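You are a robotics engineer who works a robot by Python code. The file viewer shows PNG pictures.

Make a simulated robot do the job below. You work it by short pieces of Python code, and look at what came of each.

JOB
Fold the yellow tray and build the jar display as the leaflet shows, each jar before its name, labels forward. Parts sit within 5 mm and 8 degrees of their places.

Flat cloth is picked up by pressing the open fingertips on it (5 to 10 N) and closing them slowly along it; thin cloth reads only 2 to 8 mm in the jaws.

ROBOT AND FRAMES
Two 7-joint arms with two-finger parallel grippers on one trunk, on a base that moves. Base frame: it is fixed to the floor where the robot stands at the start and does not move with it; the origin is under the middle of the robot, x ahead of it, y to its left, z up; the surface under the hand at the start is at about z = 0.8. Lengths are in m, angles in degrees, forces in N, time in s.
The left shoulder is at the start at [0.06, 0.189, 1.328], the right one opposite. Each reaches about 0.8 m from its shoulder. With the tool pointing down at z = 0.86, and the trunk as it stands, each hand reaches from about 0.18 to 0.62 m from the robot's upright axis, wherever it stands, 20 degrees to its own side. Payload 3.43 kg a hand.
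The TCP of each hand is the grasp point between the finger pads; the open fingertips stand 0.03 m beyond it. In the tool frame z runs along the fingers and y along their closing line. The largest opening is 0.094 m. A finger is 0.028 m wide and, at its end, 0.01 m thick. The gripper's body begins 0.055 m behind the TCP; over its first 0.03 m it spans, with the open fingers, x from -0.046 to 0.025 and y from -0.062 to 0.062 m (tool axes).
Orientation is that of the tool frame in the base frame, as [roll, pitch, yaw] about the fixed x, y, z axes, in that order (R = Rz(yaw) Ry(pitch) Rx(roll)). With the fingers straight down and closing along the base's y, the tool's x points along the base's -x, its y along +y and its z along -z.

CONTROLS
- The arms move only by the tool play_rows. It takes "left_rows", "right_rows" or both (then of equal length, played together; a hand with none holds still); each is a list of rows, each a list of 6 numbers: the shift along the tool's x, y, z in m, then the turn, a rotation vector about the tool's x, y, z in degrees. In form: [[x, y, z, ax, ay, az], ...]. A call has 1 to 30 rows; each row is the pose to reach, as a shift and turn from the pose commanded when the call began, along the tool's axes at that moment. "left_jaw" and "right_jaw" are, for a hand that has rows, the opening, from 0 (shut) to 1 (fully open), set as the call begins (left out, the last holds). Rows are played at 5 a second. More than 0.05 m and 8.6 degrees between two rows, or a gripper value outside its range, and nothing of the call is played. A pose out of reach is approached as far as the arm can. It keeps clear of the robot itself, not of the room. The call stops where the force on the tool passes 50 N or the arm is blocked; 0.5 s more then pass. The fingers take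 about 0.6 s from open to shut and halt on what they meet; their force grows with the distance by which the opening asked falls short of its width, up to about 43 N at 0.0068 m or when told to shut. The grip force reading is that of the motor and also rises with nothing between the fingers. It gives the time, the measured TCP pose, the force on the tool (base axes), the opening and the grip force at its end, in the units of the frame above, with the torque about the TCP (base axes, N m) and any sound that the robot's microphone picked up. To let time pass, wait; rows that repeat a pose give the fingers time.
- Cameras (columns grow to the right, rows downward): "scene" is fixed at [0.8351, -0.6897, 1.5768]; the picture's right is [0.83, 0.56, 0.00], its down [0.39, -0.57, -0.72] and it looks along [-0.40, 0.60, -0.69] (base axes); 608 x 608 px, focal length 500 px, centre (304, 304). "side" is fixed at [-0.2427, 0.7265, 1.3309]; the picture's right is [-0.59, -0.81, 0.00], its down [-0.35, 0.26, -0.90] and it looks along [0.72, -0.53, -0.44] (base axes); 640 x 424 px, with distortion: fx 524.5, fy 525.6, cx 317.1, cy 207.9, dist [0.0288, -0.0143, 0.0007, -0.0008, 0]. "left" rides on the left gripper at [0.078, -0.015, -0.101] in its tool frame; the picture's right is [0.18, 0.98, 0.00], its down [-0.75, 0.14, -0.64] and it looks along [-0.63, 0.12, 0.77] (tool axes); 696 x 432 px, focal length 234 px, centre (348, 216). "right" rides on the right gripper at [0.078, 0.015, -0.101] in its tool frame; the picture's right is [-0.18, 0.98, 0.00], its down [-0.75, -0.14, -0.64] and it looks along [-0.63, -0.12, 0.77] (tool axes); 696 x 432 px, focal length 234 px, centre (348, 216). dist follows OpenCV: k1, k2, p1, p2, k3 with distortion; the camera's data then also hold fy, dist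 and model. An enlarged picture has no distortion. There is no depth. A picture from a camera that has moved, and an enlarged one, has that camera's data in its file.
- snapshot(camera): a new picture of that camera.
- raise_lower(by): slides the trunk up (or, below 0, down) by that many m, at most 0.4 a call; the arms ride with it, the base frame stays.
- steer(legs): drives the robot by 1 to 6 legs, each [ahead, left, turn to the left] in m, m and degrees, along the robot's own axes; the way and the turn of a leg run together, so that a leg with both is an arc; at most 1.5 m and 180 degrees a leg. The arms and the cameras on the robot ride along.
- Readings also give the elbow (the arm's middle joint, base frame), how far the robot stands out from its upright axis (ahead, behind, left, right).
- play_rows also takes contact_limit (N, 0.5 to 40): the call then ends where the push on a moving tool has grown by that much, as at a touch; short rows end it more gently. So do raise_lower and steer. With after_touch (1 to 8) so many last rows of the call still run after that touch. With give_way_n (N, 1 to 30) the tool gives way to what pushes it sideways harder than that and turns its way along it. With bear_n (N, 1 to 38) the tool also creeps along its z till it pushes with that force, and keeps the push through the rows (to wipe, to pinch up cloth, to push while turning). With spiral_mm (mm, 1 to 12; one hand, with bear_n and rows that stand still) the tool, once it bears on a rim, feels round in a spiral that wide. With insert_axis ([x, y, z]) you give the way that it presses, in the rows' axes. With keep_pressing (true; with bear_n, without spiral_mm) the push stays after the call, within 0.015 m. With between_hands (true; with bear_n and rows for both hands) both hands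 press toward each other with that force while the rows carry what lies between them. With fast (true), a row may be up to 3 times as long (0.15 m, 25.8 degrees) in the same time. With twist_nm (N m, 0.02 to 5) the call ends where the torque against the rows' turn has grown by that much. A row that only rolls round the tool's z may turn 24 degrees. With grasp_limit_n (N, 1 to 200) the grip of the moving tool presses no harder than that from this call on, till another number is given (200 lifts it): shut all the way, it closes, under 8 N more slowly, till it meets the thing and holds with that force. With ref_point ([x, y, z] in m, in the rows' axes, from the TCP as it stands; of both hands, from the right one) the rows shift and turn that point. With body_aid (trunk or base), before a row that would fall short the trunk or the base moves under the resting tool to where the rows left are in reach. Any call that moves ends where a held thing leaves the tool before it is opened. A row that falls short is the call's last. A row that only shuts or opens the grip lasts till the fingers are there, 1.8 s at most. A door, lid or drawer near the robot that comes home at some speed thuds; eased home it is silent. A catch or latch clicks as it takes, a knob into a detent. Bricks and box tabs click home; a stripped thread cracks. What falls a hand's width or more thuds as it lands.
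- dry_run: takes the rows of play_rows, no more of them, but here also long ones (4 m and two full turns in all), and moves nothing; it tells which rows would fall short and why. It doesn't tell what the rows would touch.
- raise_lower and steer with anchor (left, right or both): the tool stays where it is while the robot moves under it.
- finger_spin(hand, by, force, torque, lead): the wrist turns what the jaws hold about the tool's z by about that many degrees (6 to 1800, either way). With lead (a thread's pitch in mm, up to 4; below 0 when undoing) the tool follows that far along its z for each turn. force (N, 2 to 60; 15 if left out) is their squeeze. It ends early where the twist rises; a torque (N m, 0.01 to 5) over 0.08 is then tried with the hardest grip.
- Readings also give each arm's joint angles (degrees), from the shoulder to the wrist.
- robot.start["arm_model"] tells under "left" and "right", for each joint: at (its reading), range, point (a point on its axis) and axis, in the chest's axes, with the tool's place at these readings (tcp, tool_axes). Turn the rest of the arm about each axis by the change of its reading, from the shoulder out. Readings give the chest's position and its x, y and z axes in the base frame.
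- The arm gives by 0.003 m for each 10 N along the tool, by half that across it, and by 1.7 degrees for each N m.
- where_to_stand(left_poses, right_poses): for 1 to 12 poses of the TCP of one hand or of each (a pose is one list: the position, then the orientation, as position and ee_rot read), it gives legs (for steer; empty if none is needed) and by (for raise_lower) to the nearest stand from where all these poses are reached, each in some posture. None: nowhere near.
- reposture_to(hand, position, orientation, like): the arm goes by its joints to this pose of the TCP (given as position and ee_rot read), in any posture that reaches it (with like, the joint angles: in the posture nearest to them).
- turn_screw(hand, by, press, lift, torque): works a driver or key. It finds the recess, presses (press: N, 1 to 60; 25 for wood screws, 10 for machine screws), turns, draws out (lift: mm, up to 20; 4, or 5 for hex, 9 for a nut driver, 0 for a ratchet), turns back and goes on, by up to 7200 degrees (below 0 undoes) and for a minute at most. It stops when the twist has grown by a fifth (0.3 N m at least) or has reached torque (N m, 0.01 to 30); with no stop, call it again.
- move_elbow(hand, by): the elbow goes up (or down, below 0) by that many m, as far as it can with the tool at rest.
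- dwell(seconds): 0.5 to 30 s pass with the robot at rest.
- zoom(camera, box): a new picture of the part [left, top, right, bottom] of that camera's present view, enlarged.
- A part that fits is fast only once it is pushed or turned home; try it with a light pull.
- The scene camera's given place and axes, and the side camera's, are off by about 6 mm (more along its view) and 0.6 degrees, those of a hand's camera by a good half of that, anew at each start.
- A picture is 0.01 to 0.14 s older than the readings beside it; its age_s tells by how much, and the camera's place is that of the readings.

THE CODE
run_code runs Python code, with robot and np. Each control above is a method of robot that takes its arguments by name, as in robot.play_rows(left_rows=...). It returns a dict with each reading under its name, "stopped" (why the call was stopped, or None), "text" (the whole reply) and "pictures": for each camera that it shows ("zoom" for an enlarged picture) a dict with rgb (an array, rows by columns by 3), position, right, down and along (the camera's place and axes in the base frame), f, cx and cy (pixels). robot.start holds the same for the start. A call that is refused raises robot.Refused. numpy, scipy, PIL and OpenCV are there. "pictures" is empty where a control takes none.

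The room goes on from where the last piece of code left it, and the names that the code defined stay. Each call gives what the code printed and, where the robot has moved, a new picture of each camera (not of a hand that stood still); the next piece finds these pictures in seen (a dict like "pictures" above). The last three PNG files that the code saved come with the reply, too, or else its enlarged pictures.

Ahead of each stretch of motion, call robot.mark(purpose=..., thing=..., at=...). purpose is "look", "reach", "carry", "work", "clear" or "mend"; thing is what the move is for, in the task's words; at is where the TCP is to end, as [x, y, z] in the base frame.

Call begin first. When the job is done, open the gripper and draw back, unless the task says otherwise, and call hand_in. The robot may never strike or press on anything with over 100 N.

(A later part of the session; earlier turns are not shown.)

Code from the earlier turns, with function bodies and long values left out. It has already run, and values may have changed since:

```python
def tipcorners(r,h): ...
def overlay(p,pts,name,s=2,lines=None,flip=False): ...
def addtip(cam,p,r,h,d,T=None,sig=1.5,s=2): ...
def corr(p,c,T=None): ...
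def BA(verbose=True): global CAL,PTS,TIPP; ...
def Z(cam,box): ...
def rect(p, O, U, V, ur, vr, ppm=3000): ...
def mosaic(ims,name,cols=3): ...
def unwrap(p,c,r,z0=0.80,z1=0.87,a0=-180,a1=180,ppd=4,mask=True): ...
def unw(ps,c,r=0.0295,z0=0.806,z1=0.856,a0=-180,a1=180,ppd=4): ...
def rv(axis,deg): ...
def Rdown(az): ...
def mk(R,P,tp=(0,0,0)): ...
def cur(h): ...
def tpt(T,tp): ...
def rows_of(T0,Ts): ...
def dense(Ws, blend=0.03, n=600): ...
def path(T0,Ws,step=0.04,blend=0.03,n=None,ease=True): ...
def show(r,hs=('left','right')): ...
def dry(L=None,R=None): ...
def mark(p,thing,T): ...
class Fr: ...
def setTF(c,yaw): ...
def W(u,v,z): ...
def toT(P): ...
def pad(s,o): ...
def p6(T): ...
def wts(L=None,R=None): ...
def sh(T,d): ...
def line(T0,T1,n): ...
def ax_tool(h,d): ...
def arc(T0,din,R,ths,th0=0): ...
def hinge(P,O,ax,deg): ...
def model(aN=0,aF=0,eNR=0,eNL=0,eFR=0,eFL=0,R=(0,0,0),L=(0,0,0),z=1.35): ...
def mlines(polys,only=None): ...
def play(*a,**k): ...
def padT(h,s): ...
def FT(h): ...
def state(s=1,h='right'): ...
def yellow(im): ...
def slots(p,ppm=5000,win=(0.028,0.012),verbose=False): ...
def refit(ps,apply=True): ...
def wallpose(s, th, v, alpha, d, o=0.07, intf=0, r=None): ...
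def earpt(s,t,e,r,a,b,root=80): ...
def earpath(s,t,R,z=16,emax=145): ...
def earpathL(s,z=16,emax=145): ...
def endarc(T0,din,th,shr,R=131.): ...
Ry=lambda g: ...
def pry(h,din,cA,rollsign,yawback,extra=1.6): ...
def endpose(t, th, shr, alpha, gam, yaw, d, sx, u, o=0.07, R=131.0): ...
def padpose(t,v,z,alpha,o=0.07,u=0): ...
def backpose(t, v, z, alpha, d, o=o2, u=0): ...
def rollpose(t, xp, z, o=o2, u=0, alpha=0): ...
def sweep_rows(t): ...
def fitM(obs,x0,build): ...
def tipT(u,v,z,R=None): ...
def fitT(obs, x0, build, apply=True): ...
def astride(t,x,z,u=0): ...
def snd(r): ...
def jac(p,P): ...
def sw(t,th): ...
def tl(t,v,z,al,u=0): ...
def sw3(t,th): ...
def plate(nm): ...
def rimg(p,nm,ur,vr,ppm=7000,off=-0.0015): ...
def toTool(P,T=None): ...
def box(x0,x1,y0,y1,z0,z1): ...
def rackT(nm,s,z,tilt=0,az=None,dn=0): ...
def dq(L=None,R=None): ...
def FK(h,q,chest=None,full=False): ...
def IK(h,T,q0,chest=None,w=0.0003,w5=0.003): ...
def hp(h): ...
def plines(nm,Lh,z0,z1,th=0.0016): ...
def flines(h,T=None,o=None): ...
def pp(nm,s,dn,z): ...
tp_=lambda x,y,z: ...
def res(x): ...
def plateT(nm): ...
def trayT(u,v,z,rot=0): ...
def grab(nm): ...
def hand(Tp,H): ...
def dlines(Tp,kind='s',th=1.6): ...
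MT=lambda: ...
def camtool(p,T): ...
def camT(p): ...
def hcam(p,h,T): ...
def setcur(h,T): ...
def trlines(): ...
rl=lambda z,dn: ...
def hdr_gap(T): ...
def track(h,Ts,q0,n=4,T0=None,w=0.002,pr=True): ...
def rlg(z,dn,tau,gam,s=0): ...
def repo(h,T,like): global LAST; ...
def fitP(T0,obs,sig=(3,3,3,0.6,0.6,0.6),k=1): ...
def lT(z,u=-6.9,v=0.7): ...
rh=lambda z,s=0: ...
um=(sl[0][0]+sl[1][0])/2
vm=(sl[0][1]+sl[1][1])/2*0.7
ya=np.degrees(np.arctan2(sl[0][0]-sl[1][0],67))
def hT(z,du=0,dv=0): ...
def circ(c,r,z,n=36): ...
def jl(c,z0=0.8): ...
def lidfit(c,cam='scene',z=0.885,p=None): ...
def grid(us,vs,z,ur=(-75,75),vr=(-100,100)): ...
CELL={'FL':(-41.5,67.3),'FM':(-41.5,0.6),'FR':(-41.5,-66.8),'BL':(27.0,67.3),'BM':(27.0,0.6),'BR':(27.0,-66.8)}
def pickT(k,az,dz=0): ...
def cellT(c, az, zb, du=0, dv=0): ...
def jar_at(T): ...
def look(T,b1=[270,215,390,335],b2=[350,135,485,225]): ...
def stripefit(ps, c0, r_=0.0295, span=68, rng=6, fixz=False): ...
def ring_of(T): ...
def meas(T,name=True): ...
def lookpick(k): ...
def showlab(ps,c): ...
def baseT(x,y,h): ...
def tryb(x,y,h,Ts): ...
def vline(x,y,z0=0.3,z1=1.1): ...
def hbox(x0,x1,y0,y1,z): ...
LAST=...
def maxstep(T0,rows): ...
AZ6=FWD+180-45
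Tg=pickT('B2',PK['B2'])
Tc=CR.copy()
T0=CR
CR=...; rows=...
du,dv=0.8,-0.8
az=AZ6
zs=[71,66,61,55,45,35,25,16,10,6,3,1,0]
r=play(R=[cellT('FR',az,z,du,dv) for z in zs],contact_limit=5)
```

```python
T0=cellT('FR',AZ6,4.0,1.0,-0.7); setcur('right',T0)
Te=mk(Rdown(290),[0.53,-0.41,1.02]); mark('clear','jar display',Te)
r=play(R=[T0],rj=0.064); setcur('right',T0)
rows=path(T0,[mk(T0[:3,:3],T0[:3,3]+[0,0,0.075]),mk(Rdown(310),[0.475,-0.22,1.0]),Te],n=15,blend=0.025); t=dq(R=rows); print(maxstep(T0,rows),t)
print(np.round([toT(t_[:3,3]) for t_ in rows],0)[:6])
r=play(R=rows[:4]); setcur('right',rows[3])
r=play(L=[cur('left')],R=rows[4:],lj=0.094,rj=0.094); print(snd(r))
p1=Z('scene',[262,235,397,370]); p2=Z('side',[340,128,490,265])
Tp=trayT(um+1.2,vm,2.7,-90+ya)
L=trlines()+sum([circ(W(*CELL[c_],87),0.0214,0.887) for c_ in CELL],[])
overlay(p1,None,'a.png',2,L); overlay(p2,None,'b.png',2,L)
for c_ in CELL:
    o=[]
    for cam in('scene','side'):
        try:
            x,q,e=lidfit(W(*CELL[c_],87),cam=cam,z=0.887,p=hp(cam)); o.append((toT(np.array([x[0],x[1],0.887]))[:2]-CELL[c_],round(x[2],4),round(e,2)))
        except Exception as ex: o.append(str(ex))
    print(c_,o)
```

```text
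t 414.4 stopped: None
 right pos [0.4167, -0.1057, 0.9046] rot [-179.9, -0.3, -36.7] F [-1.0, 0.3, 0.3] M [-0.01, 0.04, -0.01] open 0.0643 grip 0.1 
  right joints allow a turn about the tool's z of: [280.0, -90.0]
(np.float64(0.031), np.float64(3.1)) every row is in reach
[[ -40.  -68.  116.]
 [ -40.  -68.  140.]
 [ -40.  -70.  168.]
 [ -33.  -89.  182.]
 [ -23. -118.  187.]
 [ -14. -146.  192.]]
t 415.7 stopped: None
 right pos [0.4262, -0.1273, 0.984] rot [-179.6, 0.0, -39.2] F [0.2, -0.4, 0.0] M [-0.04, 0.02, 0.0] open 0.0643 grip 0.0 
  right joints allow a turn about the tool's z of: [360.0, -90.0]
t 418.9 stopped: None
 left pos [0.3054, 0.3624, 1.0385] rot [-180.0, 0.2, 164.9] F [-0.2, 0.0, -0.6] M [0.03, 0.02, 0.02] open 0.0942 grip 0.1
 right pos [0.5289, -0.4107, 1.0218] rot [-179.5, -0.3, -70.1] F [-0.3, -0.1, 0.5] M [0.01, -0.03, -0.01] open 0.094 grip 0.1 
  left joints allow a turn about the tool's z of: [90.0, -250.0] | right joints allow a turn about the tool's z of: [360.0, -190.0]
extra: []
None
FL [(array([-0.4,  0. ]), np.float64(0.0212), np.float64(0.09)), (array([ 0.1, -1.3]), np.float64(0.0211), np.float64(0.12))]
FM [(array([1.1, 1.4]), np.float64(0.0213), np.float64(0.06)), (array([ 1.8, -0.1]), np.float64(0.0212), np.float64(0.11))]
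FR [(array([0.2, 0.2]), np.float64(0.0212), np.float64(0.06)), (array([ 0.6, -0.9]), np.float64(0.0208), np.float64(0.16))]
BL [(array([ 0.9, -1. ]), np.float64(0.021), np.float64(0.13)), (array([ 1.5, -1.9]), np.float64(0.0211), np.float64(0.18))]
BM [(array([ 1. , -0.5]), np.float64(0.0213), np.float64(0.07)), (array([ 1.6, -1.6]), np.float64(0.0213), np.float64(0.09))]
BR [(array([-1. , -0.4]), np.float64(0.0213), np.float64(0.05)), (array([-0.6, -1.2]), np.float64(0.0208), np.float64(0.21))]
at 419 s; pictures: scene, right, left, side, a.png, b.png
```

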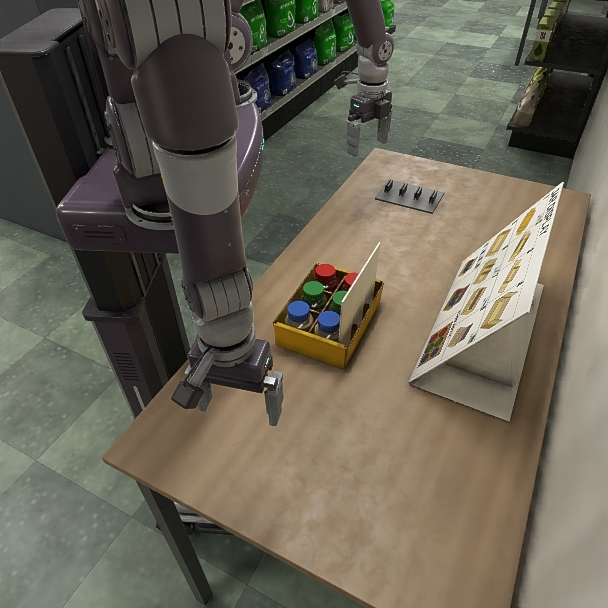

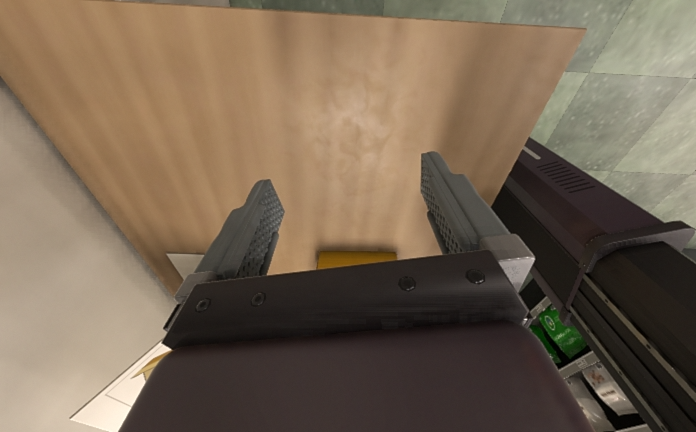

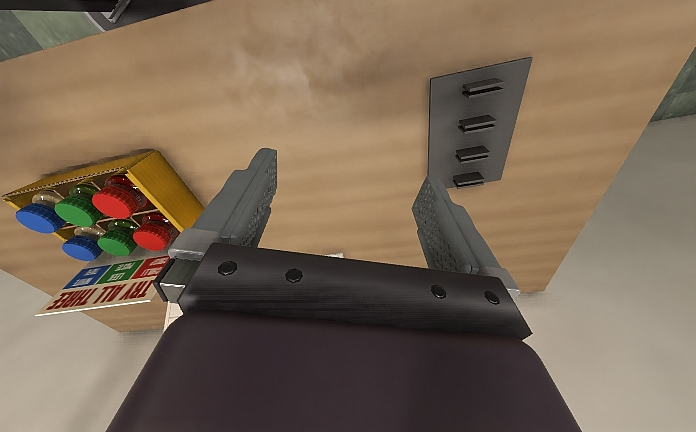

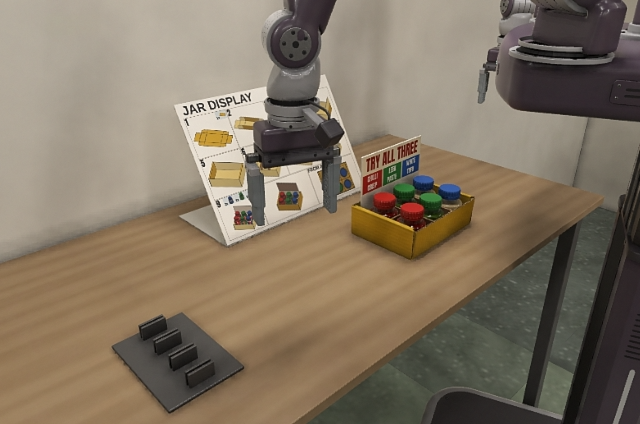

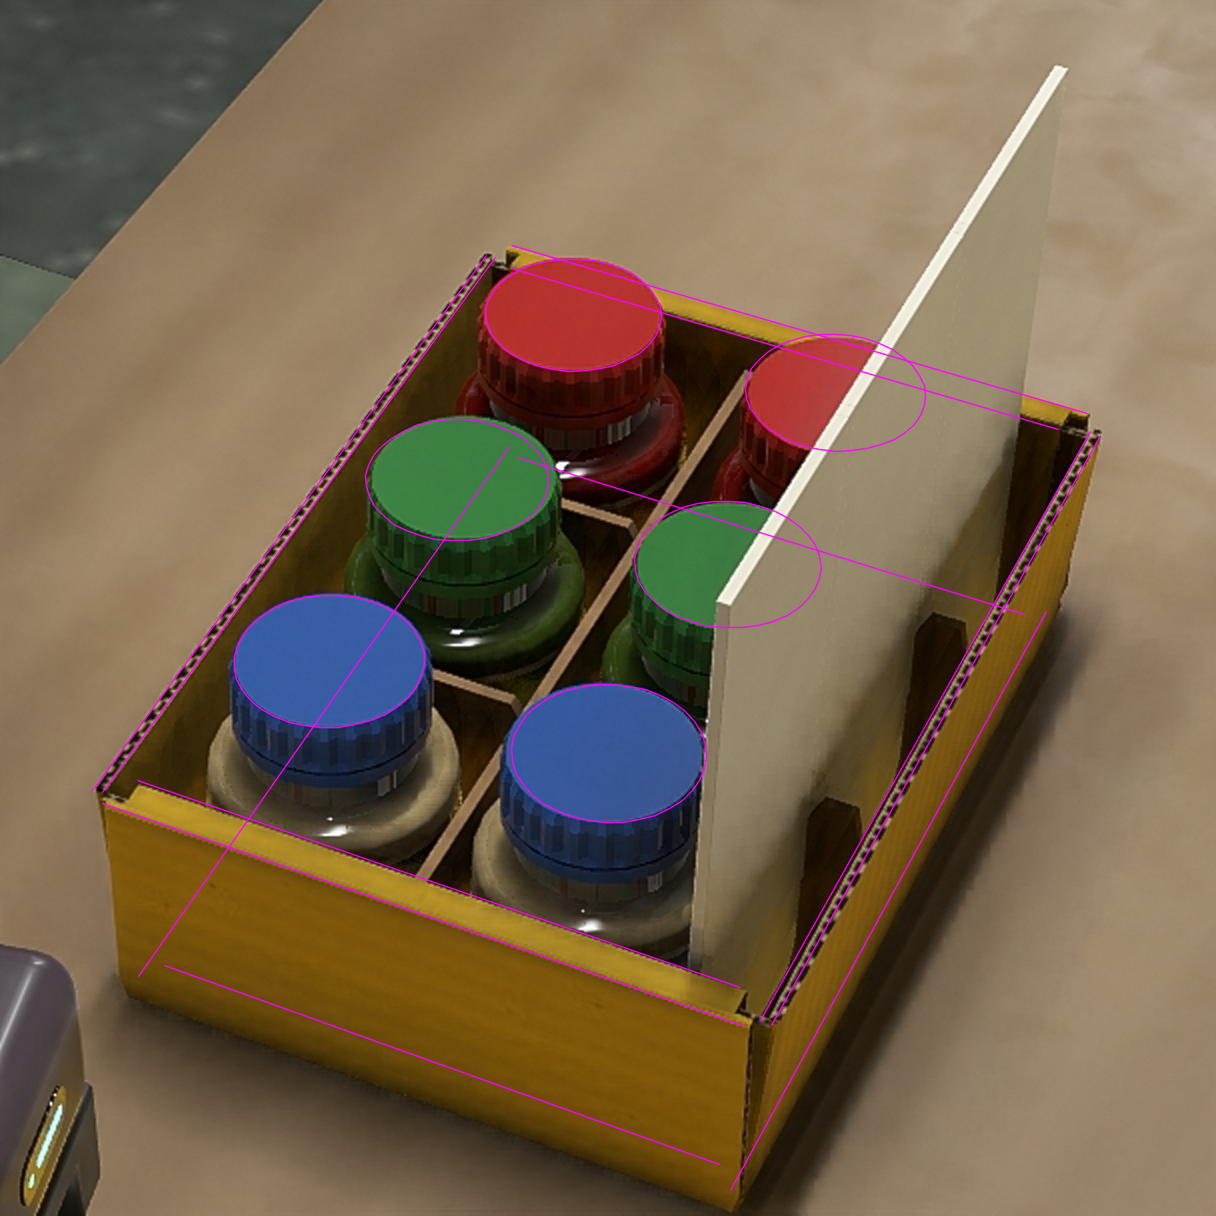

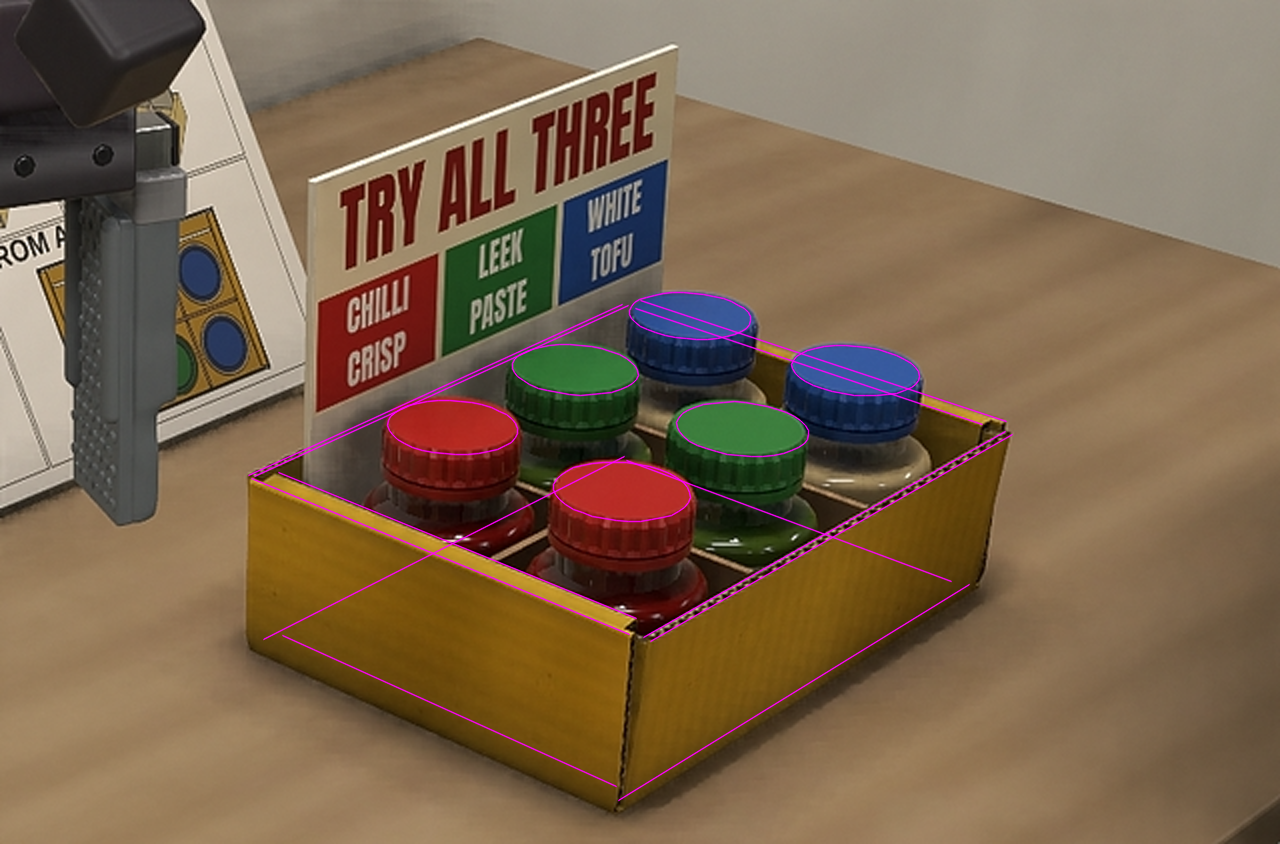

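Request:
hand_in()

```text
Handed in.
```

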